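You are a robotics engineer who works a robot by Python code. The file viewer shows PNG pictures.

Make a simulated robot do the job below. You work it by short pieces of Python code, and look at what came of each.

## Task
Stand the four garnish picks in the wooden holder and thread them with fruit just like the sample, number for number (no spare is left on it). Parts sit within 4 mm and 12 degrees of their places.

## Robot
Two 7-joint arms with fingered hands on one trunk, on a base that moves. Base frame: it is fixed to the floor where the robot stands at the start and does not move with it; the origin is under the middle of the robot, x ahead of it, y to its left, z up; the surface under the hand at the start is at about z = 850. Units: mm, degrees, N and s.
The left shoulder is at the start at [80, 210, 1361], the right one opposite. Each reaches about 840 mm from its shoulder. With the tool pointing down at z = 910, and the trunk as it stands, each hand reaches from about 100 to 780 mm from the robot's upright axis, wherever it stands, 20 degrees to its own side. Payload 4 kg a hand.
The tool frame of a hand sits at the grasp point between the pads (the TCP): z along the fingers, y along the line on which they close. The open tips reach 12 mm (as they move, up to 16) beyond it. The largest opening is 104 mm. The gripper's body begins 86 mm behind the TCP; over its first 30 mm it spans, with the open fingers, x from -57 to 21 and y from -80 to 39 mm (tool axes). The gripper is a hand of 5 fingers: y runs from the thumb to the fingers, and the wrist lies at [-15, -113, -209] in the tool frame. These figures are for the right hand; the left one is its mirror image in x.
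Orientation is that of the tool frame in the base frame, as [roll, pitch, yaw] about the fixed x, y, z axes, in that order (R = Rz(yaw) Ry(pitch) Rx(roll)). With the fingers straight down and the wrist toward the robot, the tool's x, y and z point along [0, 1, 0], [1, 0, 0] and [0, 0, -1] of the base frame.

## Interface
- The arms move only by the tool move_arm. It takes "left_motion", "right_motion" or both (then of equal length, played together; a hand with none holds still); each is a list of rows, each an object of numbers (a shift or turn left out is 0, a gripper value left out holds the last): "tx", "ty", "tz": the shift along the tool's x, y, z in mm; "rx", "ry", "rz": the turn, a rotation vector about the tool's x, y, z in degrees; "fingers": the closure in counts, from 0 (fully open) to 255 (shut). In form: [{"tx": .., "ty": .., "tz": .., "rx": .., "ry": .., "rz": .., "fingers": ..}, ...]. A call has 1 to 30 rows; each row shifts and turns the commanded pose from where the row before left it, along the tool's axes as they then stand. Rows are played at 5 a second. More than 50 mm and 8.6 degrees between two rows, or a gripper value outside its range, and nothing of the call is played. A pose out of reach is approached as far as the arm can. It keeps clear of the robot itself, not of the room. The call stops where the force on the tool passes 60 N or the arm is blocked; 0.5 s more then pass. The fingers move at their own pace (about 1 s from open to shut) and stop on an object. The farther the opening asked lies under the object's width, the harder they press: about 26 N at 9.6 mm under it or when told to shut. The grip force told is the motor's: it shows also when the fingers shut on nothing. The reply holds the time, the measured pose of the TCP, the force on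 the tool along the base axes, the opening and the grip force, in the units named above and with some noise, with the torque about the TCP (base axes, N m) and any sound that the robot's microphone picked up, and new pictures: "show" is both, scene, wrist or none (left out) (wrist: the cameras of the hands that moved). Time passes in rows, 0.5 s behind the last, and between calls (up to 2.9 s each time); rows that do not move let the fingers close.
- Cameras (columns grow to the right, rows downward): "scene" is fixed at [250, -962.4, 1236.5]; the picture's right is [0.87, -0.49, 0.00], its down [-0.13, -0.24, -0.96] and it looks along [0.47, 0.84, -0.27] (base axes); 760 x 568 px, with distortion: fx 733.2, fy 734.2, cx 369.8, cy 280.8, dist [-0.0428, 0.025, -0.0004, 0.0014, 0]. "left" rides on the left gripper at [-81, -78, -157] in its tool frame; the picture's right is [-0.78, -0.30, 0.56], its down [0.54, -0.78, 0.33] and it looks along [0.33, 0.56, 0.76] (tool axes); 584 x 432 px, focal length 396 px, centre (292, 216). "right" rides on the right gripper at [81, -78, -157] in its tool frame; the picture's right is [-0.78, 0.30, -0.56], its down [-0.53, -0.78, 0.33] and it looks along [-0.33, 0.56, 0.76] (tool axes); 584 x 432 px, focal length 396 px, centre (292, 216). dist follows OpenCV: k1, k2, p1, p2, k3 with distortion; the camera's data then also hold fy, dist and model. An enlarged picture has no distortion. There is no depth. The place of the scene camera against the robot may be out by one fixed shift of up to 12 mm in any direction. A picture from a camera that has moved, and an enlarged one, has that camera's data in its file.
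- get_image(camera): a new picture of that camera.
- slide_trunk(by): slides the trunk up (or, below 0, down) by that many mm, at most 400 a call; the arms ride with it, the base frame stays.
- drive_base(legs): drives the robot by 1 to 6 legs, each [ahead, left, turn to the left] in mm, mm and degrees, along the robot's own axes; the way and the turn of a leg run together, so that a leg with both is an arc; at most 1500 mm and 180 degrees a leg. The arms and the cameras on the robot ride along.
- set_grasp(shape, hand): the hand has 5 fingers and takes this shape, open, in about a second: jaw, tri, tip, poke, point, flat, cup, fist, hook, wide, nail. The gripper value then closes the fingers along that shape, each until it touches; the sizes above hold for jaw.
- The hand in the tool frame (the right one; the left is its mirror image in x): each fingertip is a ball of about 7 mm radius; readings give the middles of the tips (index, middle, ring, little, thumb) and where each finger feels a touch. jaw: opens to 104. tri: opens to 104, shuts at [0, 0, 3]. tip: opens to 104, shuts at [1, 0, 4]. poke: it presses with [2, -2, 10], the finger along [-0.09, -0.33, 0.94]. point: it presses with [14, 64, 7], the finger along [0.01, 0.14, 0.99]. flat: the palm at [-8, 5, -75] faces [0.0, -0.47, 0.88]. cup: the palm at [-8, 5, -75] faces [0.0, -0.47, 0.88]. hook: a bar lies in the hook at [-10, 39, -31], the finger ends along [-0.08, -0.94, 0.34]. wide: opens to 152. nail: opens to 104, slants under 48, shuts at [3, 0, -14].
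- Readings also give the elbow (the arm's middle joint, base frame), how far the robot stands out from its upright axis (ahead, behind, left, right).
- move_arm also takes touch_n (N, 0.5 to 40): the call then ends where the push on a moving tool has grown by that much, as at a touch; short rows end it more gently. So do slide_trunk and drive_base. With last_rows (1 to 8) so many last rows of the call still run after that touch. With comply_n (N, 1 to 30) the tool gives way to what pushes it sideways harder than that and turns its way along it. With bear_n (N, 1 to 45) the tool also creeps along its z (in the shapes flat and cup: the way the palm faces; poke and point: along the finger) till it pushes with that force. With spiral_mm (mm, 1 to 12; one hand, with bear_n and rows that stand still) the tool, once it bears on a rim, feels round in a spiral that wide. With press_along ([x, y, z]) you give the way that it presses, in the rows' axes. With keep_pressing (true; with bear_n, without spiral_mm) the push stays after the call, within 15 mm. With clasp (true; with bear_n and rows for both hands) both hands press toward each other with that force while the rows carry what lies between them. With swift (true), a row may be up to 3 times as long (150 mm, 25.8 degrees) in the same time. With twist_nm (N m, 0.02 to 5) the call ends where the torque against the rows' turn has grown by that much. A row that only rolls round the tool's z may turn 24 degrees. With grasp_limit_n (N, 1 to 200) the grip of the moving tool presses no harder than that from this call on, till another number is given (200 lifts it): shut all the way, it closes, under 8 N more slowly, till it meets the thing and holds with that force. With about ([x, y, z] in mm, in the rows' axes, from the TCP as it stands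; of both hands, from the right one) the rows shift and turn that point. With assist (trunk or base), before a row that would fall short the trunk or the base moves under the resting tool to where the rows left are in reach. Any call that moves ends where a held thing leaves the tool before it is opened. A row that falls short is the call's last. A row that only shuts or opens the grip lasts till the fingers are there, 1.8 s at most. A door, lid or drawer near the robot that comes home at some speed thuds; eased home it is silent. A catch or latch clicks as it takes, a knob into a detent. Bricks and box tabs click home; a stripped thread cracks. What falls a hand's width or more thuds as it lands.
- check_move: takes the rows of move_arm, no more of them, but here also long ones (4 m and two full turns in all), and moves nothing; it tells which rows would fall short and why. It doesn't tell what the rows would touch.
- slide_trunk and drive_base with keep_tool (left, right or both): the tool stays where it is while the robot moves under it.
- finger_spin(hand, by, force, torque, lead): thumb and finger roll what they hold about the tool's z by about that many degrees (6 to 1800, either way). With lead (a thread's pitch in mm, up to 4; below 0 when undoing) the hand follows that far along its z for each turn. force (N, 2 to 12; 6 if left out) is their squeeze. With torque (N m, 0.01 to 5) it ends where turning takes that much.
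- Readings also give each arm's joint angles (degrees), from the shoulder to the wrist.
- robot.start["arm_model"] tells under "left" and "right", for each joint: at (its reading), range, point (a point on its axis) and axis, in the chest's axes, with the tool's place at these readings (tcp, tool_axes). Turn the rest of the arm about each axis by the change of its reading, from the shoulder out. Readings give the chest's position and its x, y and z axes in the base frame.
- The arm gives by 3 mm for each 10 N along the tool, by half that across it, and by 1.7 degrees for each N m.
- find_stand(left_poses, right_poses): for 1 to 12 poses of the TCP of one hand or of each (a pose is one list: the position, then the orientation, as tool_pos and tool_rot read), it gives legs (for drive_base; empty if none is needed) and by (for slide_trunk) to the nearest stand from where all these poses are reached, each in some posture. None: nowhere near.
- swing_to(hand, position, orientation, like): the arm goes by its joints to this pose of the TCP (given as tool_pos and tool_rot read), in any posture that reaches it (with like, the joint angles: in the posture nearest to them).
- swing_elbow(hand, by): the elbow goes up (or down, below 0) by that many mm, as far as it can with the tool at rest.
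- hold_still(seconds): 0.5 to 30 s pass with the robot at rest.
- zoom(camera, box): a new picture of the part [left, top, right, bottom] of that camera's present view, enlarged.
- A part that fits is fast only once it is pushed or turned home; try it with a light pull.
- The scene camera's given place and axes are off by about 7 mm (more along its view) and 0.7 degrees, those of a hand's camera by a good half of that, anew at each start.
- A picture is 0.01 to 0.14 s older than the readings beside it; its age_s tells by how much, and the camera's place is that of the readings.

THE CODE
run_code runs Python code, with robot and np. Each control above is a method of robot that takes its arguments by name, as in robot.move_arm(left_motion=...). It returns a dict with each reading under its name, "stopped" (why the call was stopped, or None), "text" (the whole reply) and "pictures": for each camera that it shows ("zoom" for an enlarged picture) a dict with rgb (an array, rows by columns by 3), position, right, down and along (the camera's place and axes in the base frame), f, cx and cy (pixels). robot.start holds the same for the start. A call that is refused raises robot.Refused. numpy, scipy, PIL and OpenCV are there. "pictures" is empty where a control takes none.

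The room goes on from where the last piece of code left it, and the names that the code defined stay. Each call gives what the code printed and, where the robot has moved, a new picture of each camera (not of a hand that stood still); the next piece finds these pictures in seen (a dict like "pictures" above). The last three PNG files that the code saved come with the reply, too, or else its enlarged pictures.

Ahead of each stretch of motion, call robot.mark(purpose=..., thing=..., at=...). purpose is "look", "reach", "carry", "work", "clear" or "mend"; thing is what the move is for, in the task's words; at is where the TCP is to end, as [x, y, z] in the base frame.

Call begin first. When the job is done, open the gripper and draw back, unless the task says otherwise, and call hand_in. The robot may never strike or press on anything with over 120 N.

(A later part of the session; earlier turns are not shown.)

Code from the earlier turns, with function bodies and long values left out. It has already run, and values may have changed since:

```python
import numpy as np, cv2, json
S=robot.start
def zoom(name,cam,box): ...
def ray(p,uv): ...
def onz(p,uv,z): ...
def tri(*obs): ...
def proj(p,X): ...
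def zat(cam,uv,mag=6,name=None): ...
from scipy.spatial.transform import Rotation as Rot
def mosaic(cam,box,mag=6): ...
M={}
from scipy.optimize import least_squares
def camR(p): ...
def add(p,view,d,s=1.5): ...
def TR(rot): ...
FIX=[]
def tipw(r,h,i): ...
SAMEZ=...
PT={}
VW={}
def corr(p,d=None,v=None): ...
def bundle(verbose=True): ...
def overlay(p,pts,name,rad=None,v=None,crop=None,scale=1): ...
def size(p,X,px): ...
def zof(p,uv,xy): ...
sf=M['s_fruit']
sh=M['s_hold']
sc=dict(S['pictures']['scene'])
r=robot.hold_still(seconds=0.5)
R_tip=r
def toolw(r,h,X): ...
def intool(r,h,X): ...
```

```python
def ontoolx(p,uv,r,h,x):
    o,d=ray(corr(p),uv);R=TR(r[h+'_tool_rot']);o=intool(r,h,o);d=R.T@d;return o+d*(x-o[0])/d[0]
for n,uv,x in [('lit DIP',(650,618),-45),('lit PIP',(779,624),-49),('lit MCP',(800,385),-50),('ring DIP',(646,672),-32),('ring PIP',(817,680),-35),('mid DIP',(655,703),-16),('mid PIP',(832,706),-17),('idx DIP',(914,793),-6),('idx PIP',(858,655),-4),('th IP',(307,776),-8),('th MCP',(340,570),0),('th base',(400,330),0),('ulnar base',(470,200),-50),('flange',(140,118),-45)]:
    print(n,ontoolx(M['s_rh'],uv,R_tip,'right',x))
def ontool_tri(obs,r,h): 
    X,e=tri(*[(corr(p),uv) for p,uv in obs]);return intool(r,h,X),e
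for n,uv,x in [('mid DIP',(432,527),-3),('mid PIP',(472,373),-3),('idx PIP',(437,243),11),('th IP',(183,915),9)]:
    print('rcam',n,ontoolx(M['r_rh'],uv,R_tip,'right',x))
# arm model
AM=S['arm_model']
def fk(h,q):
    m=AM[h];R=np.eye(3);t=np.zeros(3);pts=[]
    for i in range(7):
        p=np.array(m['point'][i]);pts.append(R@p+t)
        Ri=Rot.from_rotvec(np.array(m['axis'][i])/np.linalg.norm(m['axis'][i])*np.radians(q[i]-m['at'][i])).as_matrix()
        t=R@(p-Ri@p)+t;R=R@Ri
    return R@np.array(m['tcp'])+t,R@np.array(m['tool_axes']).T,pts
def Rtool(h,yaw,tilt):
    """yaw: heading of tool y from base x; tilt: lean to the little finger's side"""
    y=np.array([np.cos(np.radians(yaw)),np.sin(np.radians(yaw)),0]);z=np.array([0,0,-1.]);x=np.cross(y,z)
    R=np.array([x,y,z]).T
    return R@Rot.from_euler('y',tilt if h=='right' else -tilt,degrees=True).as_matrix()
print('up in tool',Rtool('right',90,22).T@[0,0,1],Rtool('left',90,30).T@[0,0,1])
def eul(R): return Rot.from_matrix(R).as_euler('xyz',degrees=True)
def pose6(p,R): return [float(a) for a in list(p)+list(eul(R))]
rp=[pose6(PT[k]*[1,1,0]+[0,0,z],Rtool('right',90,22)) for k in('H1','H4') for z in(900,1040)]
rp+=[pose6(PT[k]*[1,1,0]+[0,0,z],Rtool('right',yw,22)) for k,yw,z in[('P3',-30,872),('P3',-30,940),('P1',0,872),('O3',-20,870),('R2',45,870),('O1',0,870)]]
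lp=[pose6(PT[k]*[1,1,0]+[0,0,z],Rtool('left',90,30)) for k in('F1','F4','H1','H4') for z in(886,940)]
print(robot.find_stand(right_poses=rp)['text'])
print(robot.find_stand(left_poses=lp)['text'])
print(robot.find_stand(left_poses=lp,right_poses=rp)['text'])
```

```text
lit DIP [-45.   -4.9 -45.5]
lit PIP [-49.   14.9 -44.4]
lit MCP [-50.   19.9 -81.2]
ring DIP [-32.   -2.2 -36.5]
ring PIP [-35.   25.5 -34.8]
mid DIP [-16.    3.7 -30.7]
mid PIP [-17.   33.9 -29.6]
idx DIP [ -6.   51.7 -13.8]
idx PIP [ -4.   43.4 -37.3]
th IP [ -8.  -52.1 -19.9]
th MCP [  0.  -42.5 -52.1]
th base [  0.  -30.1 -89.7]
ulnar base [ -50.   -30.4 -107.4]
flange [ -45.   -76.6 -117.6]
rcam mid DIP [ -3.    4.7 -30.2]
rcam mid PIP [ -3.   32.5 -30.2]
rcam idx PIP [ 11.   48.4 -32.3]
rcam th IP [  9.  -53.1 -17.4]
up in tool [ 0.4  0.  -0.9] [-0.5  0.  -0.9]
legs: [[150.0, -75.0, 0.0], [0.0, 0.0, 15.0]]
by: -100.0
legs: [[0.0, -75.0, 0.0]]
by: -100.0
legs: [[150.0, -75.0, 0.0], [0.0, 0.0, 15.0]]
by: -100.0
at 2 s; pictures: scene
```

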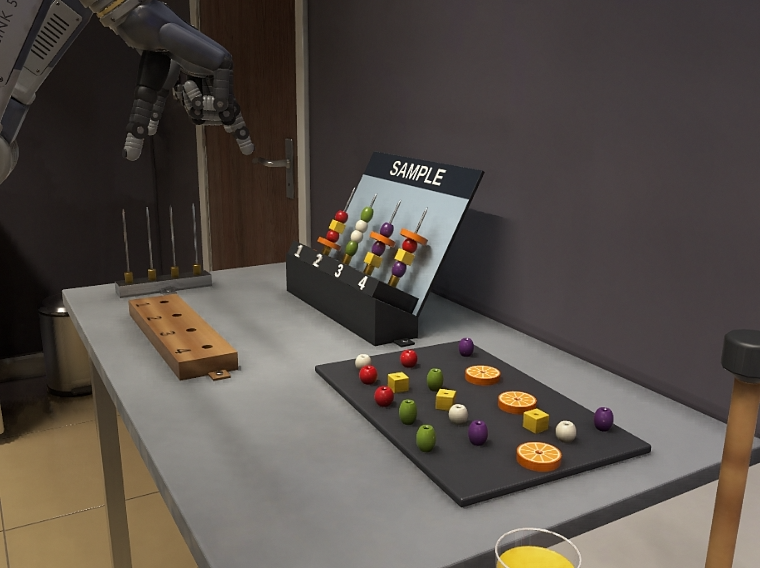

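```python
def ik(h,p,R,chest,Rc,q0,elbow=None):
    pc=Rc.T@(np.array(p,float)-chest);Rl=Rc.T@R
    def f(q):
        t,Rq,pts=fk(h,q);r=[(t-pc)/5,Rot.from_matrix(Rq@Rl.T).as_rotvec()*57,(q-q0)*0.002]
        if elbow is not None: r.append((chest+Rc@pts[3]-elbow)*0.004)
        return np.concatenate(r)
    rg=np.array(AM[h]['range']);s=least_squares(f,np.clip(q0,rg[:,0]+1,rg[:,1]-1),bounds=(rg[:,0],rg[:,1]))
    t,Rq,pts=fk(h,s.x)
    return s.x,np.linalg.norm(t-pc)+np.linalg.norm(Rot.from_matrix(Rq@Rl.T).as_rotvec())*200,chest+Rc@pts[3],min((s.x-rg[:,0]).min(),(rg[:,1]-s.x).min())
def test(a,b,hd,dz):
    Rc=Rot.from_euler('z',hd,degrees=True).as_matrix();ch=np.array([3.7+a,b,1361+dz]);print('stand',a,b,hd,dz)
    for h,items in (('right',[('H1',900,90,22),('H1',1050,90,22),('H4',900,90,22),('H4',1050,90,22),('P3',872,10,22),('P1',872,30,22),('O3',870,0,22),('R2',872,60,22),('G2',872,45,22)]),('left',[('F1',886,90,30),('F4',886,90,30),('H1',890,90,30),('H4',890,75,30),('H4',940,75,30)])):
        for k,z,yw,tl in items:
            out=''
            sg=1 if h=='left' else -1
            for el in ([60,sg*230,-320],[60,sg*480,-150]):
                q,e,E,m=ik(h,[PT[k][0],PT[k][1],z],Rtool(h,yw,tl),ch,Rc,np.array(AM[h]['at']),ch+Rc@np.array(el))
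                out+=' | e%.0f m%.0f q%s E%s'%(e,m,np.round(q).astype(int).tolist(),np.round(E).astype(int).tolist())
            print(h[0],k,z,out)
test(140,0,0,-50)
test(140,-40,0,0)
```

```text
stand 140 0 0 -50
r H1 900  | e0 m32 q[-35, 40, -2, 50, 43, -83, -48] E[365, -109, 1068] | e0 m47 q[-14, 48, -55, 50, 78, -68, -39] E[433, -175, 1102]
r H1 1050  | e0 m14 q[-35, 48, -2, 66, 44, -101, -32] E[393, -89, 1097] | e0 m36 q[-9, 61, -57, 66, 83, -79, -21] E[476, -187, 1155]
r H4 900  | e0 m8 q[0, 22, -10, 77, 46, -107, -63] E[314, -212, 1026] | e0 m38 q[38, 47, -86, 77, 90, -77, -51] E[380, -361, 1107]
r H4 1050  | e0 m0 q[15, 38, -32, 91, 70, -115, -35] E[382, -265, 1064] | e0 m27 q[37, 60, -74, 91, 98, -88, -33] E[413, -379, 1155]
r P3 872  | e74 m0 q[35, 66, -2, 2, 48, -54, -58] E[440, -361, 1173] | e74 m0 q[35, 67, -53, 2, 99, -53, -58] E[432, -379, 1182]
r P1 872  | e25 m0 q[13, 65, -2, 2, 49, -57, -58] E[476, -271, 1167] | e25 m0 q[14, 65, -52, 2, 98, -57, -58] E[476, -291, 1175]
r O3 870  | e0 m17 q[44, 55, -4, 19, 48, -64, -52] E[388, -374, 1124] | e0 m16 q[53, 61, -69, 18, 106, -55, -50] E[362, -426, 1158]
r R2 872  | e0 m22 q[21, 44, -6, 38, 45, -93, -72] E[400, -281, 1082] | e0 m36 q[40, 56, -75, 38, 101, -75, -66] E[397, -382, 1141]
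r G2 872  | e0 m22 q[36, 45, -6, 36, 45, -93, -72] E[380, -329, 1087] | e0 m34 q[54, 58, -77, 36, 105, -75, -68] E[353, -424, 1147]
l F1 886  | e0 m33 q[-2, -26, 7, 114, -37, -62, 107] E[71, 214, 1050] | e0 m11 q[-88, -55, 38, 114, -11, -87, 161] E[200, 465, 1153]
l F4 886  | e0 m48 q[2, 0, 3, 95, -38, -67, 101] E[201, 209, 1011] | e0 m48 q[3, 0, 2, 95, -38, -67, 101] E[201, 209, 1011]
l H1 890  | e0 m19 q[-34, -11, -3, 105, -47, -96, 133] E[158, 255, 1020] | e0 m0 q[-107, -22, 51, 105, -27, -109, 151] E[242, 331, 1037]
l H4 890  | e0 m9 q[-66, 17, 0, 77, -46, -106, 143] E[249, 146, 1019] | e0 m2 q[-35, 22, -44, 77, -28, -113, 152] E[308, 166, 1027]
l H4 940  | e0 m3 q[-67, 20, 0, 84, -48, -112, 136] E[253, 136, 1022] | e0 m0 q[-56, 20, -14, 84, -43, -115, 139] E[273, 144, 1023]
stand 140 -40 0 0
r H1 900  | e0 m27 q[-40, 47, -1, 29, 45, -70, -55] E[378, -119, 1141] | e0 m27 q[-28, 50, -45, 29, 79, -62, -51] E[423, -157, 1159]
r H1 1050  | e0 m24 q[-39, 49, -2, 54, 42, -91, -37] E[386, -115, 1150] | e0 m41 q[-18, 58, -52, 54, 79, -74, -27] E[460, -187, 1191]
r H4 900  | e0 m19 q[-7, 22, -9, 67, 45, -96, -65] E[314, -241, 1076] | e0 m44 q[29, 42, -83, 67, 87, -71, -54] E[387, -364, 1139]
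r H4 1050  | e0 m0 q[-7, 30, -9, 86, 52, -115, -45] E[352, -237, 1092] | e0 m32 q[31, 54, -76, 86, 92, -83, -35] E[416, -389, 1181]
r P3 872  | e76 m0 q[31, 61, -2, 2, 50, -49, -60] E[437, -382, 1201] | e76 m0 q[32, 62, -55, 2, 103, -48, -60] E[431, -401, 1211]
r P1 872  | e40 m0 q[9, 60, -1, 2, 51, -50, -59] E[468, -290, 1196] | e40 m0 q[10, 61, -52, 2, 101, -49, -59] E[469, -310, 1204]
r O3 870  | e0 m16 q[41, 50, -5, 18, 50, -58, -54] E[383, -392, 1153] | e0 m16 q[50, 56, -73, 18, 112, -48, -52] E[363, -450, 1188]
r R2 872  | e0 m29 q[16, 43, -6, 31, 46, -84, -74] E[401, -304, 1128] | e0 m29 q[32, 52, -74, 31, 103, -69, -70] E[409, -390, 1175]
r G2 872  | e0 m30 q[32, 41, -6, 33, 46, -85, -74] E[375, -349, 1123] | e0 m31 q[49, 53, -81, 33, 107, -68, -70] E[361, -444, 1180]
l F1 886  | e0 m43 q[8, -23, 9, 103, -34, -48, 101] E[85, 148, 1093] | e0 m6 q[-87, -56, 35, 103, -12, -75, 166] E[195, 429, 1209]
l F4 886  | e0 m60 q[8, 1, 5, 85, -37, -55, 100] E[204, 166, 1061] | e0 m60 q[41, 1, -28, 85, -37, -55, 101] E[204, 168, 1061]
l H1 890  | e0 m32 q[-31, -16, 1, 99, -46, -83, 136] E[133, 223, 1078] | e0 m0 q[-107, -32, 45, 99, -18, -100, 163] E[257, 336, 1113]
l H4 890  | e0 m16 q[-59, 10, -5, 77, -44, -99, 147] E[238, 145, 1062] | e0 m10 q[-17, 16, -60, 77, -28, -105, 156] E[296, 165, 1070]
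l H4 940  | e0 m10 q[-60, 11, -4, 85, -45, -105, 140] E[240, 141, 1063] | e0 m2 q[-16, 18, -61, 85, -28, -113, 151] E[305, 165, 1073]
at 2 s; pictures: none, as the robot has not moved
```

```python
from scipy.interpolate import CubicSpline, PchipInterpolator
from scipy.spatial.transform import Slerp
def balls(h,width):
    w=width/2+7;k=(w-7)/52
    L=lambda a,b:np.array(a,float)*(1-k)+np.array(b,float)*k
    ch=[[((0,w,3),7),(L((1,17,-10),(1,51.7,-13.8)),7.5),(L((4,31,-30),(4,45,-35)),8.5),((10,33,-76),12)],
        [((0,-w,3),7.5),(L((0,-16,-17),(0,-52.5,-19)),9),(L((2,-26,-50),(2,-42,-52)),12),((5,-29,-90),18)],
        [((-9,-3.6,-47.5),7),((-9.5,4,-30.5),8),((-10,33,-30),8.5),((-10,33,-78),11)],
        [((-25,-8,-55),7),((-25.5,-2,-36.5),8),((-27.5,25.5,-35),8.5),((-29,27,-78),11)],
        [((-36,-8.5,-62),7),((-39,-5,-45.5),7.5),((-43,15,-44.5),8),((-47,20,-80),11)],
        [((9,28,-84),14),((5,-10,-100),18),((0,-50,-122),24)],[((-17,28,-86),14),((-17,-10,-102),20),((-17,-50,-122),26)],[((-44,16,-84),14),((-40,-15,-100),18),((-34,-50,-120),24)],
        [((-15,-72,-150),42),((-15,-114,-209),52)],[((81,-78,-157),25),((30,-75,-152),15)]]
    C=[];Rr=[];idx=[]
    for ci,c in enumerate(ch):
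        for (a,ra),(b,rb) in zip(c[:-1],c[1:]):
            for t in np.linspace(0,1,5): C.append(np.array(a,float)*(1-t)+np.array(b,float)*t);Rr.append(ra*(1-t)+rb*t);idx.append(ci)
    C=np.array(C)
    if h=='left': C[:,0]*=-1
    return C,np.array(Rr),np.array(idx)
def d_cyl(P,c,r,z0,z1):
    a=np.linalg.norm(P[:,:2]-np.array(c[:2]),axis=1)-r;b=np.maximum(z0-P[:,2],P[:,2]-z1)
    return np.hypot(np.maximum(a,0),np.maximum(b,0))+np.minimum(np.maximum(a,b),0)
def d_box(P,lo,hi):
    q=np.maximum(np.array(lo)-P,P-np.array(hi));return np.linalg.norm(np.maximum(q,0),axis=1)+np.minimum(q.max(1),0)
DIM={'R':(23,20),'W':(21.5,19),'G':(20,25),'P':(21,23),'Y':(19.3,17.5),'O':(45,9)}
PICKS={k:PT[k].copy() for k in('F1','F2','F3','F4')}   # ferrule tops of standing picks
ONBOARD=[a+b for a in DIM for b in '123'];STACK={}
def obstacles(P,skip=()):
    D={'table':P[:,2]-850,'holder':d_box(P,(461,-86,850),(541,224,876)),'stand':d_box(P,(465,333,850),(638,366,872.5)),'board':d_box(P,(595,-520,850),(860,-150,860)),
       'sample':np.minimum(d_box(P,(747,-96,850),(900,235,965)),np.maximum(d_box(P,(747,-100,850),(960,240,1110)),(P[:,2]-965)*0.5-(P[:,0]-775)*0.866))}
    for k,c in PICKS.items(): D[k+'f']=d_cyl(P,c,7.3,860,c[2]);D[k+'s']=d_cyl(P,c,2.2,c[2],c[2]+116)
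    for k in ONBOARD:
        d,hh=DIM[k[0]];D[k]=d_cyl(P,PT[k],d/2*(1.35 if k[0]=='Y' else 1),860,860+hh)
    for k,st in STACK.items():
        z=PICKS[k][2]
        for f in st:
            d,hh=DIM[f[0]];D[f]=d_cyl(P,PICKS[k],d/2*(1.2 if f[0]=='Y' else 1),z,z+hh);z+=hh
    return {k:v for k,v in D.items() if k not in skip}
def clear(h,path,skip=(),n=4,extra=None):
    best={}
    for i,(p,R,w) in enumerate(path):
        C,Rr,idx=balls(h,w)
        if extra is not None: C=np.vstack([C,extra[0]]);Rr=np.r_[Rr,extra[1]];idx=np.r_[idx,[99]*len(extra[1])]
        for k,d in obstacles(C@R.T+p,skip).items():
            j=np.argmin(d-Rr)
            if k not in best or d[j]-Rr[j]<best[k][0]: best[k]=(round(float(d[j]-Rr[j]),1),k,i,int(idx[j]))
    return sorted(best.values())[:n]
ST={'r':R_tip};CW={'left':104.,'right':104.}
def cur(h): r=ST['r'];return np.array(r[h+'_tool_pos'],float),TR(r[h+'_tool_rot'])
def cnt(w): return float(np.clip(255*(1-w/104.),0,255))
def plan(h,wps,vmax=45,rmax=8.0,start=None,ease=True,n=None):
    """wps: list of (pos,R or None,width or None); one smooth path through them"""
    p0,R0=cur(h) if start is None else start[:2];w0=CW[h] if start is None else start[2]
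    P=[p0];Rs=[R0];W=[w0]
    for p,R,w in wps: P.append(np.array(p,float));Rs.append(Rs[-1] if R is None else R);W.append(W[-1] if w is None else w)
    s=[0]
    for i in range(1,len(P)): s.append(s[-1]+max(np.linalg.norm(P[i]-P[i-1])/vmax,np.degrees(Rot.from_matrix(Rs[i]@Rs[i-1].T).magnitude())/rmax,1e-3))
    s=np.array(s);fp=PchipInterpolator(s,np.array(P));fr=Slerp(s,Rot.from_matrix(np.array(Rs)))
    u=np.linspace(0,s[-1],600);pp=fp(u);rr=fr(u)
    c=np.r_[0,np.cumsum(np.maximum(np.linalg.norm(np.diff(pp,axis=0),axis=1)/vmax,np.degrees((rr[1:]*rr[:-1].inv()).magnitude())/rmax)+1e-9)]
    N=n or max(1,int(np.ceil(c[-1]+(1.6 if ease and c[-1]>1.5 else 0))))
    v=np.ones(N)
    if ease and N>=4: v[0]=.45;v[-1]=.25;v[-2]=.7
    t=np.cumsum(v)/v.sum()*c[-1];us=np.minimum(np.interp(t,c,u),s[-1])
    return [(fp(a),fr(a).as_matrix(),float(np.interp(a,s,W))) for a in us]
def rows(h,path,start=None,grip=True):
    p,R=cur(h) if start is None else start[:2];out=[]
    for q,Q,w in path:
        t=R.T@(q-p);rv=np.degrees(Rot.from_matrix(R.T@Q).as_rotvec())
        d=dict(zip(('tx','ty','tz','rx','ry','rz'),map(float,np.r_[t,rv])))
        if grip: d['fingers']=cnt(w)
        out.append(d);p,R=q,Q
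    return out
def dense(h,path,k=4,start=None):
    p,R=cur(h) if start is None else start[:2];w=CW[h];out=[]
    for q,Q,v in path:
        sl=Slerp([0,1],Rot.from_matrix(np.array([R,Q])))
        for t in np.linspace(0,1,k+1)[1:]: out.append((p*(1-t)+q*t,sl(t).as_matrix(),w*(1-t)+v*t))
        p,R,w=q,Q,v
    return out
def brief(r,h):
    print('t',r['clock'],'stop',r['stopped'],'pos',r[h+'_tool_pos'],'rot',r[h+'_tool_rot'],'F',r[h+'_force'],'w',r[h+'_gripper_width'],'grip',r[h+'_finger_force'],'tips',r[h+'_fingertips'][0],r[h+'_fingertips'][4],'elbow',r[h+'_elbow'],'q',r[h+'_joint angles'])
    known={'clock','trunk travel left (down, up)','robot x, y, heading','stands out','chest position','chest axes'}
    for l in r['text'].split('\n'):
        k=l.split(':')[0]
        if k not in known and not(k.startswith(('left_','right_')) and k.split('_',1)[1] in('tool_pos','tool_rot','force','wrist_torque','gripper_width','finger_force','shape','fingertips','joint angles','elbow')): print('  >>',l)
def go(h,path,grip=True,**kw):
    r=robot.move_arm(**{h+'_motion':rows(h,path,grip=grip)},**kw);ST['r']=r
    if grip: CW[h]=path[-1][2]
    brief(r,h);print('  err',np.array(r[h+'_tool_pos'])-path[-1][0],np.degrees(Rot.from_matrix(TR(r[h+'_tool_rot'])@path[-1][1].T).as_rotvec()));return r
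BALL=np.array([0,0,3.])
RL=Rtool('left',55,30)
def gpose(R,c): return np.array(c,float)-R@BALL
g=gpose(RL,[*PT['F1'][:2],883.5]);pre=g-RL[:,2]*40
path=plan('left',[([490,270,1085],Rtool('left',38,21),60),([462,358,1010],RL,36),(pre,RL,34)])
print(len(path),clear('left',dense('left',path)),pre,g)
print(clear('left',[(g,RL,34)]),clear('left',[(g,RL,15)]))
print(robot.check_move(left_motion=rows('left',path+[(g,RL,34)]))['text'])
p2=path+[(g,RL,34),(g+[0,0,60],RL,34),(np.array([511,-47,930.]),RL,34),(np.array([511,-47,885.]),RL,34),(np.array([480,0,930.]),RL,34),(np.array([614,349,885.]),RL,34)]
print(robot.check_move(left_motion=rows('left',p2))['text'])
```

```text
12 [(16.1, 'F1s', 33, 0), (28.8, 'F1f', 47, 1), (38.6, 'stand', 47, 1), (43.8, 'F2s', 32, 0)] [470.7 361.5 920.7] [487.1 350.  886.1]
[(4.0, 'stand', 0, 1), (9.2, 'F1f', 0, 1), (15.1, 'F1s', 0, 2), (20.1, 'F2f', 0, 0)] [(-0.3, 'F1f', 0, 1), (3.5, 'stand', 0, 1), (6.6, 'F1s', 0, 1), (21.4, 'F2f', 0, 0)]
every row is in reach
left fingertips at the last pose, as now bent (base frame): [[520.0, 397.0, 884.0], [458.0, 366.0, 922.0], [441.0, 373.0, 921.0], [430.0, 379.0, 921.0], [452.0, 300.0, 884.0]]
every row is in reach
left fingertips at the last pose, as now bent (base frame): [[647.0, 396.0, 883.0], [585.0, 365.0, 921.0], [568.0, 372.0, 920.0], [557.0, 378.0, 920.0], [579.0, 299.0, 883.0]]
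at 2 s; pictures: scene
```

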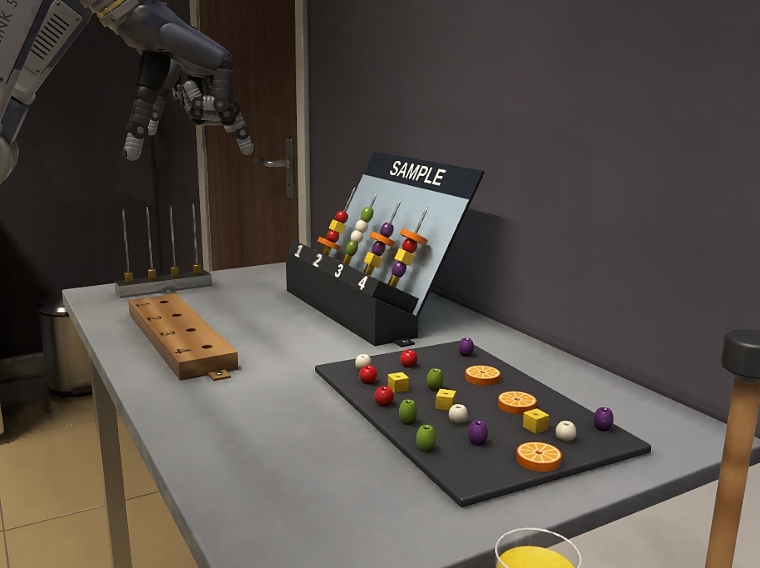

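```python
robot.mark(purpose='reach',thing='first garnish pick',at=g.tolist())
r=go('left',path)
M['l_1']=mosaic('left',[60,60,584,432],3)
M['s_1']=mosaic('scene',[70,190,220,310])
v={k:PT[k] for k in('F1','F2','F3','F4','T1','T2','T3','T4','H1','hc_fl','hc_nl')};v.update({'l0':tipw(r,'left',0),'l4':tipw(r,'left',4)})
overlay(M['l_1'],v,'ov');overlay(M['s_1'],{'l0':tipw(r,'left',0),'l4':tipw(r,'left',4)},'ov2',7)
print({k:proj(corr(M['l_1']),x) for k,x in v.items()})
```

```text
t 5.2 stop None pos [471.5, 362.3, 920.3] rot [-180.0, 30.1, 145.0] F [-0.3, 0.1, 0.1] w 33.3 grip 0.1 tips [0.6, 23.4, 4.5] [-0.1, -25.4, 2.8] elbow [42.2, 194.6, 1062.5] q [10.2, -3.8, 17.6, 95.9, 7.5, -46.2, 35.1]
  >> left joints allow a turn about the tool's z of: [190.0, -190.0]
  err [ 0.8  0.8 -0.4] [-0.1 -0.1  0. ]
{'F1': array([829.2, 702.6]), 'F2': array([949.6, 538.8]), 'F3': array([1054. ,  396.8]), 'F4': array([1145.4,  272.4]), 'T1': array([834.2, 259. ]), 'T2': array([1036.5,   34.5]), 'T3': array([1194.3, -142. ]), 'T4': array([1324.8, -282.7]), 'H1': array([1845.9, 1228.9]), 'hc_fl': array([1624.8,  901. ]), 'hc_nl': array([1459.3, 1372.3]), 'l0': array([673.8, 557. ]), 'l4': array([764.4, 816.9])}
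at 5 s; pictures: scene, left, ov.png, ov2.png
```

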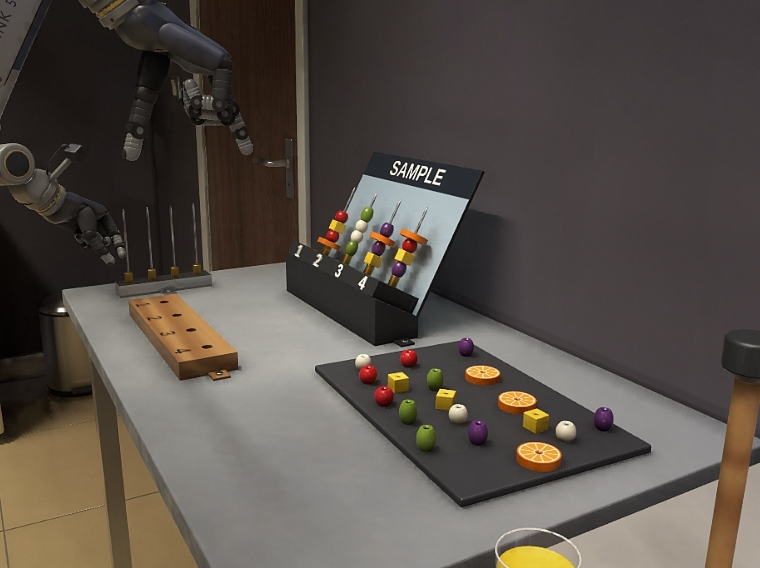

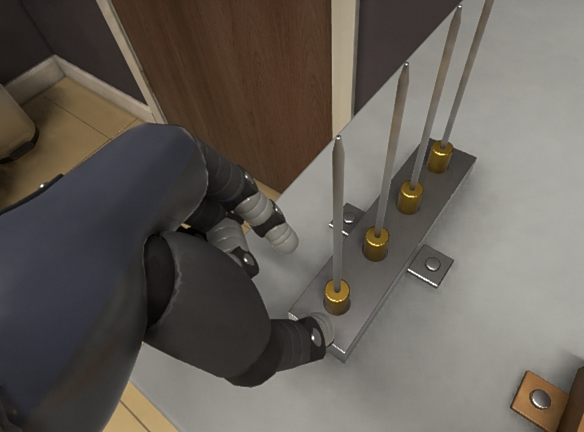

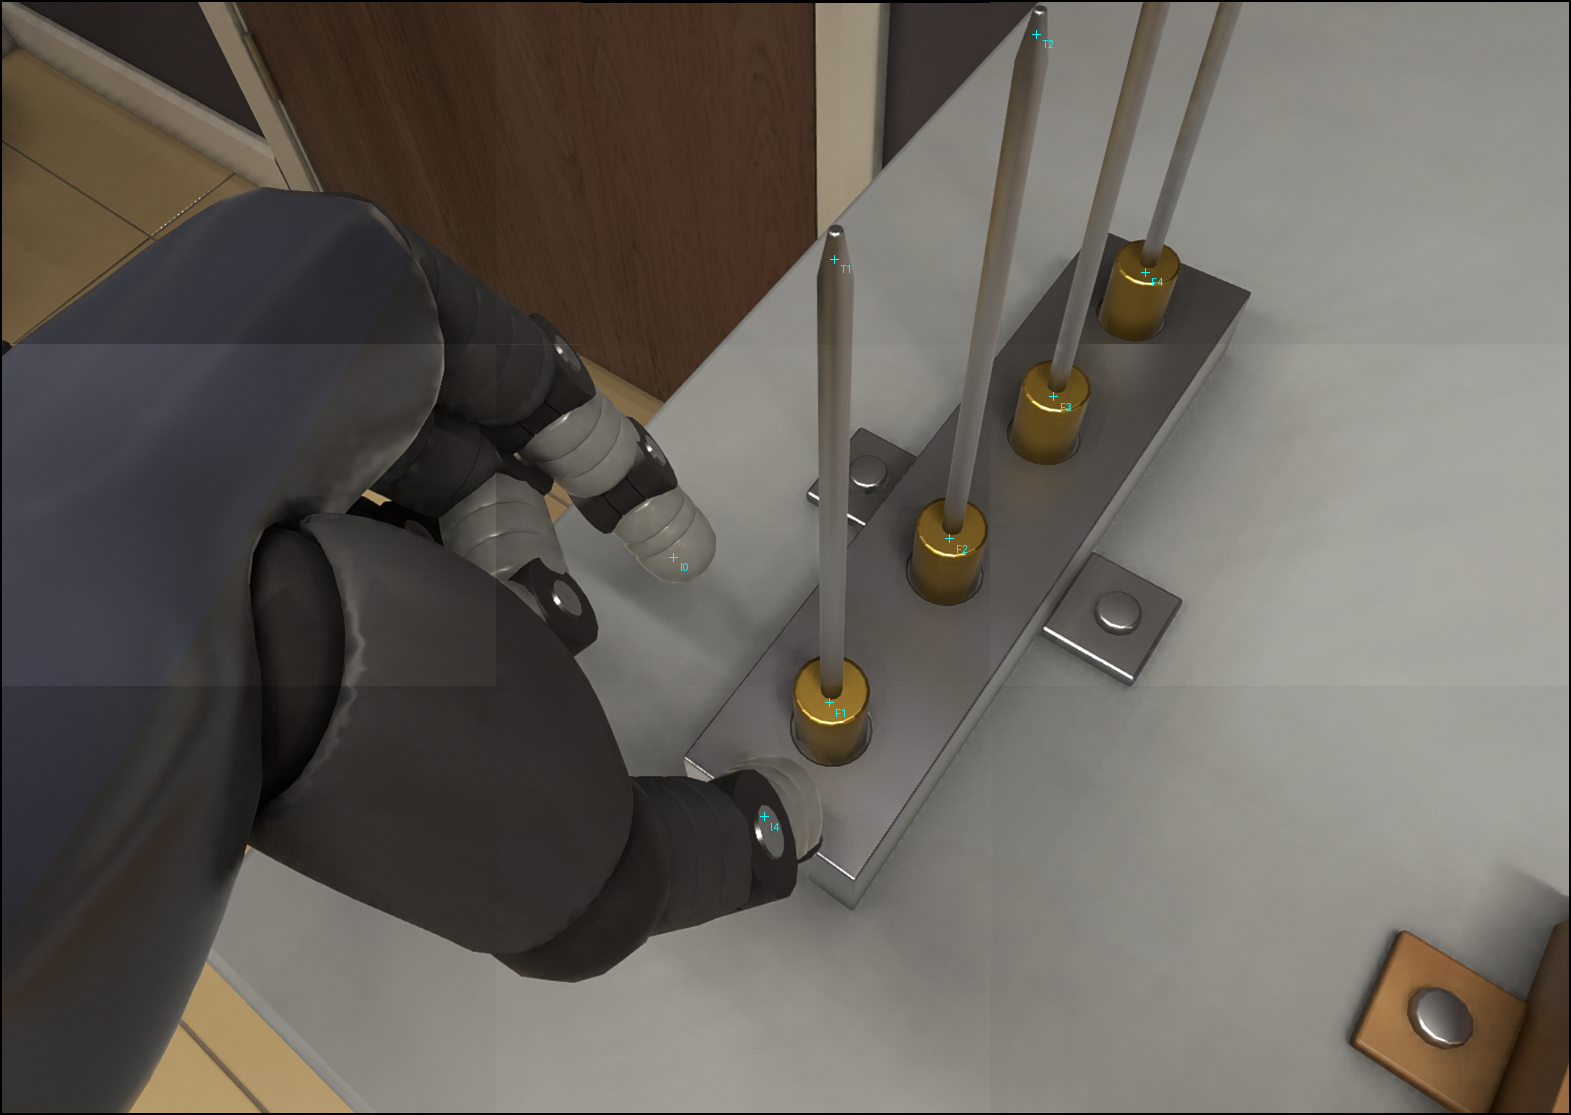

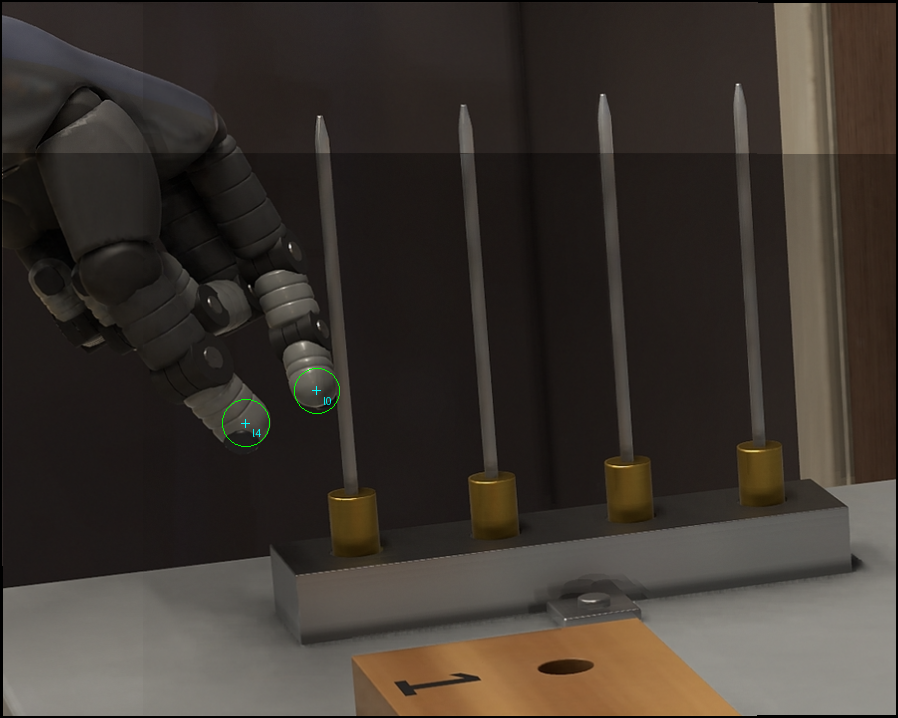

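```python
for i in range(4):
    rr=robot.get_image(camera='left');p=rr['pictures']['left']
    print(p['position'].tolist(),p['along'].tolist(),p['age_s'],[k for k in rr.keys()])
for i in range(2):
    p=zat('left',(300,200))[0];print(p['position'].tolist(),p['along'].tolist(),p['age_s'])
def camtool(p,r,h): 
    R=TR(r[h+'_tool_rot']);return intool(r,h,p['position']),R.T@camR(p)
with np.printoptions(precision=4):
    print(camtool(M['l_1'],r,'left'));print(camtool(M['l_0'],S,'left'));print(camtool(M['r_0'],S,'right'));print(camtool(M['r_rh'],R_tip,'right'))
```

```text
[419.5, 303.2, 1098.7] [0.3939, 0.401, -0.827] 0.051 ['stopped', 'text', 'taken', 'pictures']
[419.5, 303.2, 1098.7] [0.3939, 0.401, -0.827] 0.051 ['stopped', 'text', 'taken', 'pictures']
[419.5, 303.2, 1098.7] [0.3939, 0.401, -0.827] 0.051 ['stopped', 'text', 'taken', 'pictures']
[419.5, 303.2, 1098.7] [0.3939, 0.401, -0.827] 0.051 ['stopped', 'text', 'taken', 'pictures']
[419.5, 303.2, 1098.7] [0.3939, 0.401, -0.827] 0.051
[419.5, 303.2, 1098.7] [0.3939, 0.401, -0.827] 0.051
(array([ -81.9448,  -78.2379, -158.7049]), array([[-0.7762,  0.5343,  0.3346],
       [-0.2963, -0.7777,  0.5545],
       [ 0.5565,  0.3313,  0.762 ]]))
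(array([ -80.336 ,  -78.4061, -156.3273]), array([[-0.7766,  0.5327,  0.3364],
       [-0.2928, -0.7779,  0.556 ],
       [ 0.5579,  0.3332,  0.7601]]))
(array([  82.2,  -77.5, -157.2]), array([[-0.7758, -0.5354, -0.334 ],
       [ 0.2972, -0.7769,  0.555 ],
       [-0.5567,  0.3313,  0.7618]]))
(array([  82.4742,  -77.4   , -157.0563]), array([[-0.775 , -0.5359, -0.3351],
       [ 0.2978, -0.7772,  0.5543],
       [-0.5574,  0.3297,  0.7619]]))
at 5 s; pictures: 125_zoom.png, 126_zoom.png
```

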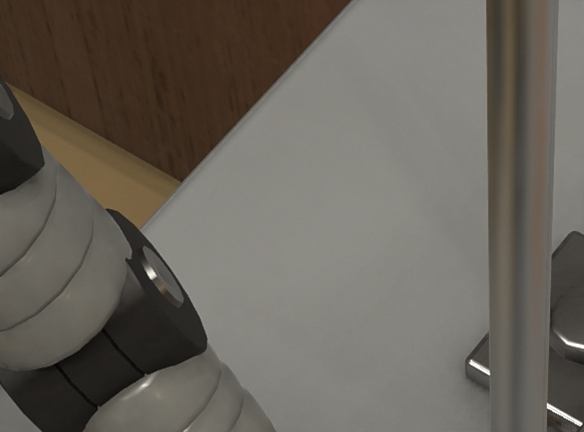

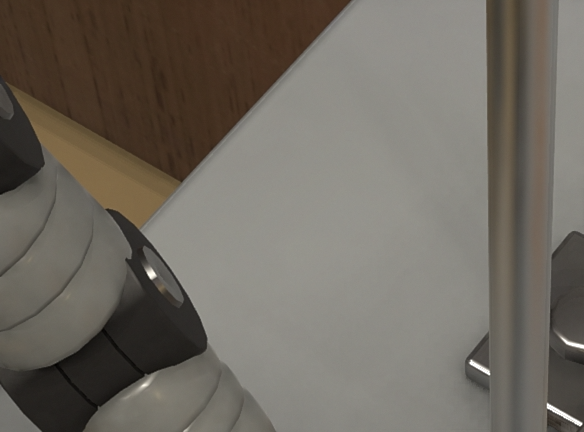

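```python
print(r['text'])
r2=robot.hold_still(seconds=0.5);print(r2['text'])
p=robot.get_image(camera='left')['pictures']['left'];print(p['position'].tolist(),p['along'].tolist())
with np.printoptions(precision=4): print(camtool(p,r2,'left'))
for rr in (S,r,r2):
    t,Rq,_=fk('left',rr['left_joint angles']);Rc=np.array(rr['chest axes']).T
    print(np.array(rr['chest position'])+Rc@t-rr['left_tool_pos'],eul(Rc@Rq))
```

```text
clock: 5.2
left_tool_pos: [471.5, 362.3, 920.3]
left_tool_rot: [-180.0, 30.1, 145.0]
left_force: [-0.3, 0.1, 0.1]
left_wrist_torque: [0.02, 0.02, 0.0]
left_gripper_width: 33.3
left_finger_force: 0.1
left_shape: tip
left_fingertips: [[0.6, 23.4, 4.5], [8.9, -4.2, -47.2], [24.9, -7.0, -55.4], [36.0, -8.4, -62.5], [-0.1, -25.4, 2.8]]
left_joint angles: [10.2, -3.8, 17.6, 95.9, 7.5, -46.2, 35.1]
left_elbow: [42.2, 194.6, 1062.5]
right_tool_pos: [452.9, -235.6, 1161.7]
right_tool_rot: [-180.0, 0.0, 90.0]
right_force: [-0.3, 0.3, 0.3]
right_wrist_torque: [0.0, 0.04, -0.03]
right_gripper_width: 104.0
right_finger_force: 0.0
right_shape: tip
right_fingertips: [[0.0, 58.8, 1.7], [-9.0, -3.6, -47.5], [-25.4, -7.6, -54.7], [-35.9, -7.9, -61.7], [0.3, -60.0, 1.8]]
right_joint angles: [19.1, 32.3, -11.7, 120.9, 11.6, -115.0, 1.4]
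right_elbow: [217.6, -262.0, 1098.0]
left joints allow a turn about the tool's z of: [190.0, -190.0]
trunk travel left (down, up): [-736.0, 104.0]
robot x, y, heading: [1.7, -1.2, 0.3]
stands out: [521.0, 270.0, 437.0, 314.0]
chest position: [2.2, -0.5, 1362.8]
chest axes: [[1.0, 0.0, -0.0018], [0.0, 1.0, 0.0], [0.0018, 0.0, 1.0]]
clock: 5.7
left_tool_pos: [471.1, 361.9, 920.7]
left_tool_rot: [179.9, 30.0, 145.0]
left_force: [0.5, -1.1, 0.3]
left_mean force: [-0.31, 0.19, 0.4]
left_wrist_torque: [0.01, -0.02, 0.0]
left_gripper_width: 33.2
left_finger_force: 0.0
left_shape: tip
left_fingertips: [[0.6, 23.4, 4.5], [8.9, -4.2, -47.2], [24.9, -7.0, -55.4], [36.0, -8.4, -62.5], [-0.1, -25.4, 2.8]]
left_joint angles: [10.2, -3.9, 17.5, 96.1, 7.4, -46.3, 35.3]
left_elbow: [42.0, 197.4, 1062.4]
right_tool_pos: [453.0, -235.5, 1161.6]
right_tool_rot: [-180.0, 0.0, 90.0]
right_force: [-0.3, -0.4, 0.1]
right_mean force: [-0.27, 0.0, -0.21]
right_wrist_torque: [-0.02, 0.01, 0.03]
right_gripper_width: 104.0
right_finger_force: 0.1
right_shape: tip
right_fingertips: [[0.0, 58.8, 1.7], [-9.0, -3.6, -47.5], [-25.4, -7.6, -54.7], [-35.9, -7.9, -61.7], [0.3, -60.0, 1.8]]
right_joint angles: [19.1, 32.3, -11.7, 120.8, 11.6, -115.0, 1.4]
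right_elbow: [213.8, -261.1, 1096.8]
trunk travel left (down, up): [-736.0, 104.0]
robot x, y, heading: [1.7, -1.2, 0.3]
stands out: [521.0, 270.0, 436.0, 314.0]
chest position: [2.3, -0.4, 1362.8]
chest axes: [[1.0, 0.0, -0.0018], [0.0, 1.0, -0.0001], [0.0018, 0.0001, 1.0]]
[419.2, 302.7, 1099.1] [0.3935, 0.4016, -0.827]
(array([ -81.7883,  -77.9852, -158.9144]), array([[-0.7768,  0.5339,  0.3338],
       [-0.2971, -0.7782,  0.5533],
       [ 0.5552,  0.3307,  0.7632]]))
[-2.4  1.2  1.6] [179.9  -0.   90.1]
[-2.9 -1.   3.4] [179.8  30.2 144.9]
[-2.7 -1.1  3.6] [179.9  30.2 145. ]
at 6 s; pictures: scene
```

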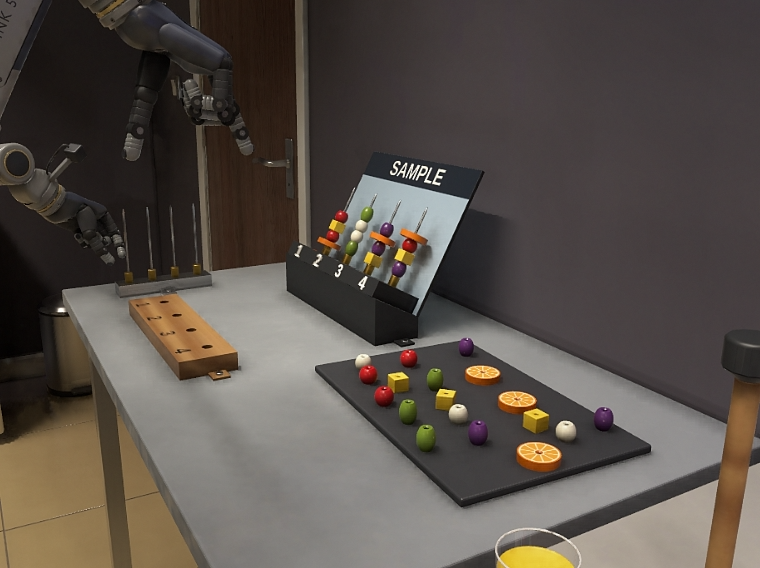

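```python
ST['r']=r2
add(M['l_1'],'l1',dict(F1=(832,690),F2=(952,527),F3=(1057,386),F4=(1148,262),T1=(836,231),T2=(1040,11),sc_a=(685,758),sc_b=(855,878),sc_c=(1250,293),sc_d=(1109,234),stscrew=(1118,609),hscrew2=(1441,1016)))
add(M['s_hold'],'s',dict(sc_a=(43,517),sc_b=(71,545),sc_c=(624,477),sc_d=(585,450),stscrew=(367,569)))
add(M['l_0'],'l0',dict(hscrew2=(798,1686)))
SAMEZ+= [['sc_a','sc_b','sc_c','sc_d'],['hscrew','hscrew2']]
Rct_r=np.array([[-0.7758,-0.5345,-0.3345],[0.2965,-0.7775,0.5547],[-0.5567,0.3313,0.762]])
u_,_,vt_=np.linalg.svd(Rct_r);Rct_r=u_@vt_
RCT={'right':Rct_r,'left':np.diag([-1,1,1])@Rct_r@np.diag([-1,1,1])};CT={'right':np.array([81,-78,-157.]),'left':np.array([-81,-78,-157.])}
def truetool(p):
    h=p['cam'];R=camR(p)@RCT[h].T;return np.array(p['position'])-R@CT[h],R
def tipc(p,r,i):
    t,R=truetool(p);return t+R@np.array(r[p['cam']+'_fingertips'][i])
FIX.clear()
for (h,i),uv in {('right',4):(158,653),('right',2):(1282,613),('right',3):(1298,447),('right',1):(1223,635),('left',4):(326,449)}.items():
    FIX.append((M['s_tips'],'s',tipc(M['r_0' if h=='right' else 'l_0'],S,i),np.array(uv)/1.5,6.))
FIX.append((M['s_rh'],'s',tipc(M['r_rh'],R_tip,0),np.array([940,880.]),5.));FIX.append((M['s_rh'],'s',tipc(M['r_rh'],R_tip,4),np.array([263,906.]),5.))
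FIX.append((M['s_1'],'s',tipc(M['l_1'],r,0),np.array([314,383.]),3.))
for i,uv in enumerate([(1113,832),(1244,930),(1396,1002)]): FIX.append((M['r_0'],'r0',tipc(M['r_0'],S,i),np.array(uv,float),10.))
for i,uv in enumerate([(421,738),(332,805),(229,852)]): FIX.append((M['l_0'],'l0',tipc(M['l_0'],S,i),np.array(uv,float),8.))
FIX.append((M['l_1'],'l1',tipc(M['l_1'],r,0),np.array([676,542.]),5.))
bundle();print(VW,PT['sc_a'])
for p,v,X,uv,s in FIX: print(v,proj(corr(p,v=VW.get(v)),X)-uv)
```

```text
cost 21.874272828741084 410 231
scene [0.04, 7.29, -8.02, 0.19, -0.14, -0.33] [1.06, 0.79, 2.08, 0.05, 0.06, 0.08]
left [-0.93, 4.95, 2.14, 0.05, 0.16, -0.0] [0.71, 0.66, 0.68, 0.11, 0.12, 0.09]
right [-1.87, -1.89, 1.33, 0.34, -0.34, 0.41] [0.91, 0.89, 0.94, 0.15, 0.13, 0.08]
F1 [489.1 350.3 890.7] [0.6 0.7 0.7]
F2 [531.  350.3 890.7] [0.6 0.7 0.7]
F3 [573.  350.2 890.7] [0.6 0.7 0.7]
F4 [614.9 350.2 890.7] [0.7 0.7 0.7]
G1 [ 725.9 -281.9  885.2] [0.8 0.9 0.8]
G2 [ 648.8 -342.2  885.2] [0.8 1.  0.8]
G3 [ 632.2 -403.6  885.2] [0.8 1.1 0.8]
H1 [511.9 187.8 876.1] [0.5 0.7 0.7]
H2 [511.9 109.9 876.1] [0.5 0.6 0.7]
H3 [511.9  32.  876.1] [0.5 0.6 0.7]
H4 [511.9 -45.9 876.1] [0.6 0.7 0.7]
O1 [ 799.  -283.   868.9] [1.  1.1 0.9]
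O2 [ 784.1 -367.9  868.9] [1.2 1.4 0.9]
O3 [ 719.4 -477.6  868.9] [1.  1.3 0.9]
P1 [ 829.1 -206.4  883. ] [1.  1.  0.8]
P2 [ 687.7 -418.1  883. ] [0.9 1.2 0.8]
P3 [ 828.7 -459.2  883. ] [1.4 1.4 0.8]
R1 [ 738.4 -201.8  880.1] [0.8 0.9 0.8]
R2 [ 664.3 -224.2  880.1] [0.7 0.8 0.8]
R3 [ 649.1 -289.2  880.1] [0.7 0.9 0.8]
T1 [ 489.4  350.7 1006.3] [0.6 0.8 0.6]
T2 [ 531.3  350.6 1006.3] [0.7 0.8 0.6]
T3 [ 572.9  350.3 1006.3] [0.7 0.9 0.6]
T4 [ 614.8  350.  1006.2] [0.7 0.9 0.6]
W1 [ 678.9 -184.5  879.2] [0.7 0.8 0.8]
W2 [ 697.9 -369.2  879.2] [0.9 1.1 0.8]
W3 [ 774.  -458.3  879.2] [1.3 1.4 0.8]
Y1 [ 686.3 -260.3  877.8] [0.8 0.9 0.8]
Y2 [ 708.7 -329.9  877.8] [0.8 1.  0.8]
Y3 [ 764.2 -422.4  877.8] [1.1 1.3 0.8]
hc_fl [541.8 225.1 876.1] [0.6 0.8 0.7]
hc_fr [541.4 -84.1 876.1] [0.6 0.7 0.7]
hc_nl [461.9 224.8 876.1] [0.7 1.9 0.7]
hc_nr [462.4 -83.2 876.1] [0.6 1.3 0.7]
hscrew [511.8 -96.1 856.8] [0.6 0.7 0.8]
sb_br [748.4 -93.7 850.5] [0.8 0.8 0.8]
{'l0': array([ 0. , -0.1,  0.1, -0. , -0. , -0. ]), 'r0': array([ 0.,  0., -0.,  0., -0.,  0.]), 'l1': array([-0.1, -0. , -0.2, -0. ,  0. ,  0. ])} [467.5 369.8 872.3]
s [1.6 1. ]
s [ 2.4 -2.1]
s [1.2 0.8]
s [-0.2 -0.6]
s [-1.5  1. ]
s [ 4.2 -2. ]
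s [-6.1  1.4]
s [0.  2.7]
r0 [-4.3  1. ]
r0 [-5.5  0. ]
r0 [8.2 1.3]
l0 [-0.7 -0.6]
l0 [-1.7  4.1]
l0 [-0.2 -5.4]
l1 [1.9 3.2]
at 6 s; pictures: none, as the robot has not moved
```

```python
def campic(h):
    p=robot.get_image(camera=h)['pictures'][h];p['cam']=h;return p
CUR={}
def cur(h):
    k=(h,ST['r']['clock'])
    if k not in CUR: CUR[k]=truetool(campic(h))
    return CUR[k][0].copy(),CUR[k][1].copy()
def go(h,path,grip=True,**kw):
    r=robot.move_arm(**{h+'_motion':rows(h,path,grip=grip)},**kw);ST['r']=r
    if grip: CW[h]=path[-1][2]
    brief(r,h);p,R=cur(h)
    print('  true',p,'err',p-path[-1][0],np.round(np.degrees(Rot.from_matrix(R@path[-1][1].T).as_rotvec()),2).tolist(),'true-read',p-r[h+'_tool_pos']);return r
def grip(h,w,n=1,**kw):
    r=robot.move_arm(**{h+'_motion':[{'fingers':cnt(w)}]*n},**kw);ST['r']=r;CW[h]=w;brief(r,h);return r
BALL=np.array([0,0,3.6])
g=gpose(RL,[*PT['F1'][:2],883.5])
path=plan('left',[(g,RL,30)],vmax=15)
print(len(path),clear('left',dense('left',path)))
robot.mark(purpose='reach',thing='first garnish pick',at=g.tolist())
r=go('left',path)
def look(h,pts={},mag=4,uv=(292,270),name='ov',rad=None):
    p=zat(h,uv,mag)[0];t,R=truetool(p);r=ST['r'];v=dict(pts)
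    v.update({'i':t+R@np.array(r[h+'_fingertips'][0]),'t':t+R@np.array(r[h+'_fingertips'][4])})
    overlay(p,v,name,rad,scale=1.5);return p
def slook(X,pts={},mag=6,name='ov2',rad=None):
    p=zat('scene',proj(corr(sc),X),mag)[0];overlay(p,pts,name,rad);return p
p=look('left',{'F1':PT['F1'],'c':PT['F1']-[0,0,7]})
s=slook(PT['F1'],{'F1':PT['F1']})
```

```text
5 [(4.0, 'stand', 19, 1), (5.8, 'F1f', 19, 1), (11.6, 'F1s', 14, 1), (20.5, 'F2f', 19, 0)]
t 7.7 stop None pos [485.7, 351.7, 884.6] rot [-180.0, 30.0, 145.1] F [-0.2, -0.4, 0.5] w 33.1 grip 0.0 tips [-0.1, 22.7, 3.1] [-0.2, -23.4, 3.2] elbow [50.9, 200.4, 1065.3] q [8.9, -2.4, 15.8, 87.8, 4.4, -39.2, 38.7]
  >> left joints allow a turn about the tool's z of: [10.0, -170.0]
  true [487.5 353.3 885.8] err [-0.1  1.9 -0.8] [0.05, -0.11, 0.09] true-read [1.8 1.6 1.2]
at 8 s; pictures: scene, left, ov.png, ov2.png
```

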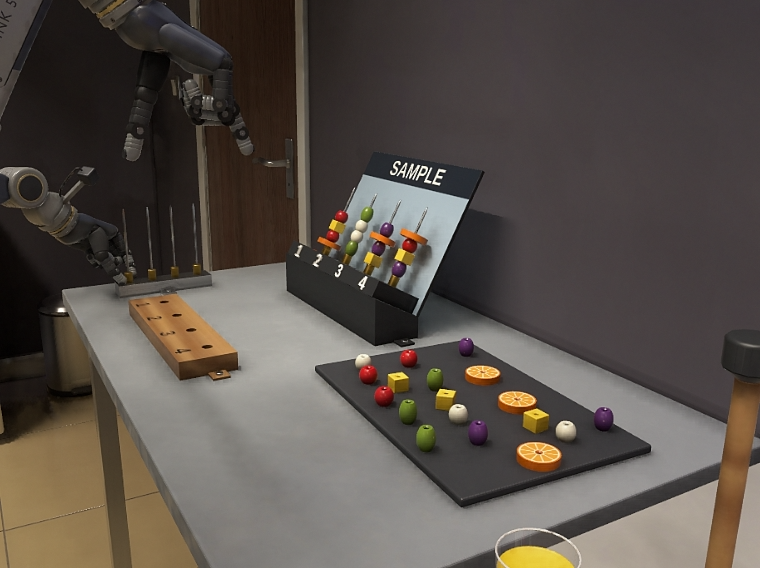

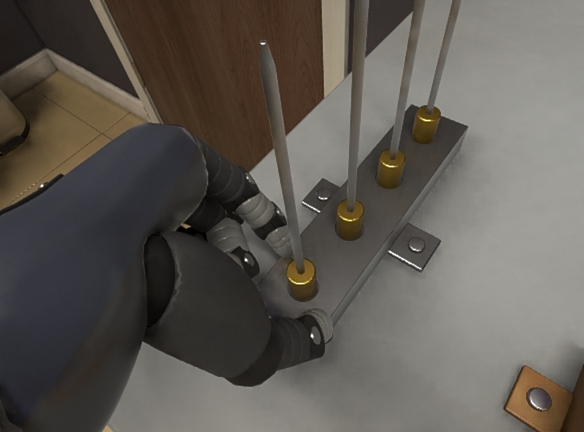

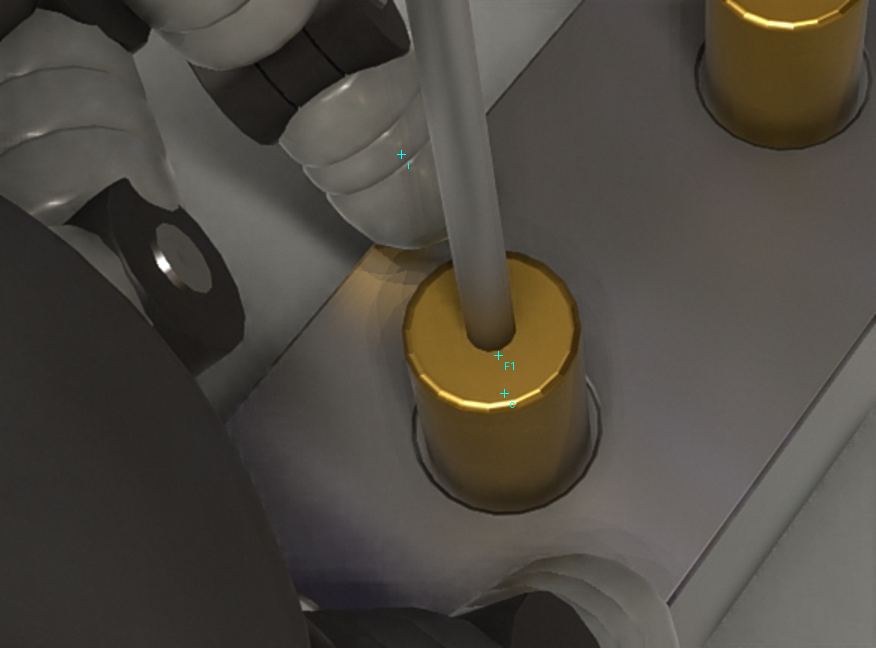

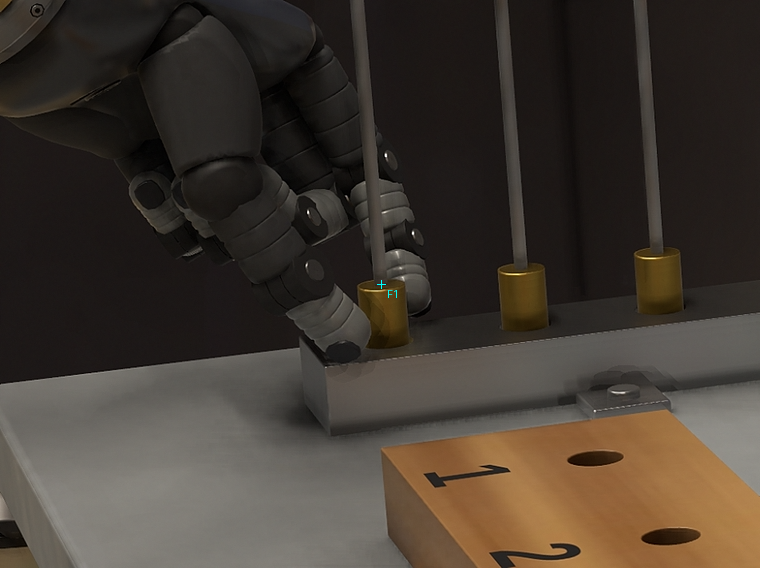

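```python
M['l_2']=mosaic('left',[230,20,584,432],3)
v={k:PT[k] for k in('F1','F2','F3','F4','T1','sc_c','sc_d','stscrew','hscrew2')}
overlay(M['l_2'],v,'ov')
print({k:proj(corr(M['l_2']),x) for k,x in v.items()})
print(M['l_2']['position'],p['position'],campic('left')['position'])
t,Rq,_=fk('left',r['left_joint angles']);Rc=np.array(r['chest axes']).T
print(np.array(r['chest position'])+Rc@t-r['left_tool_pos'],r['chest position'])
```

```text
{'F1': array([215.9, 765.6]), 'F2': array([365.4, 579.8]), 'F3': array([492. , 422.5]), 'F4': array([600.3, 287.4]), 'T1': array([104.7,  85.2]), 'sc_c': array([719. , 327.6]), 'sc_d': array([559.9, 267.6]), 'stscrew': array([563.5, 682. ]), 'hscrew2': array([ 935.8, 1151.2])}
[ 435.7  293.9 1062.1] [ 435.7  293.9 1062.1] [ 435.7  293.9 1062.1]
[-2.1 -0.7  2.5] [2.4, -0.4, 1362.7]
at 8 s; pictures: ov.png
```

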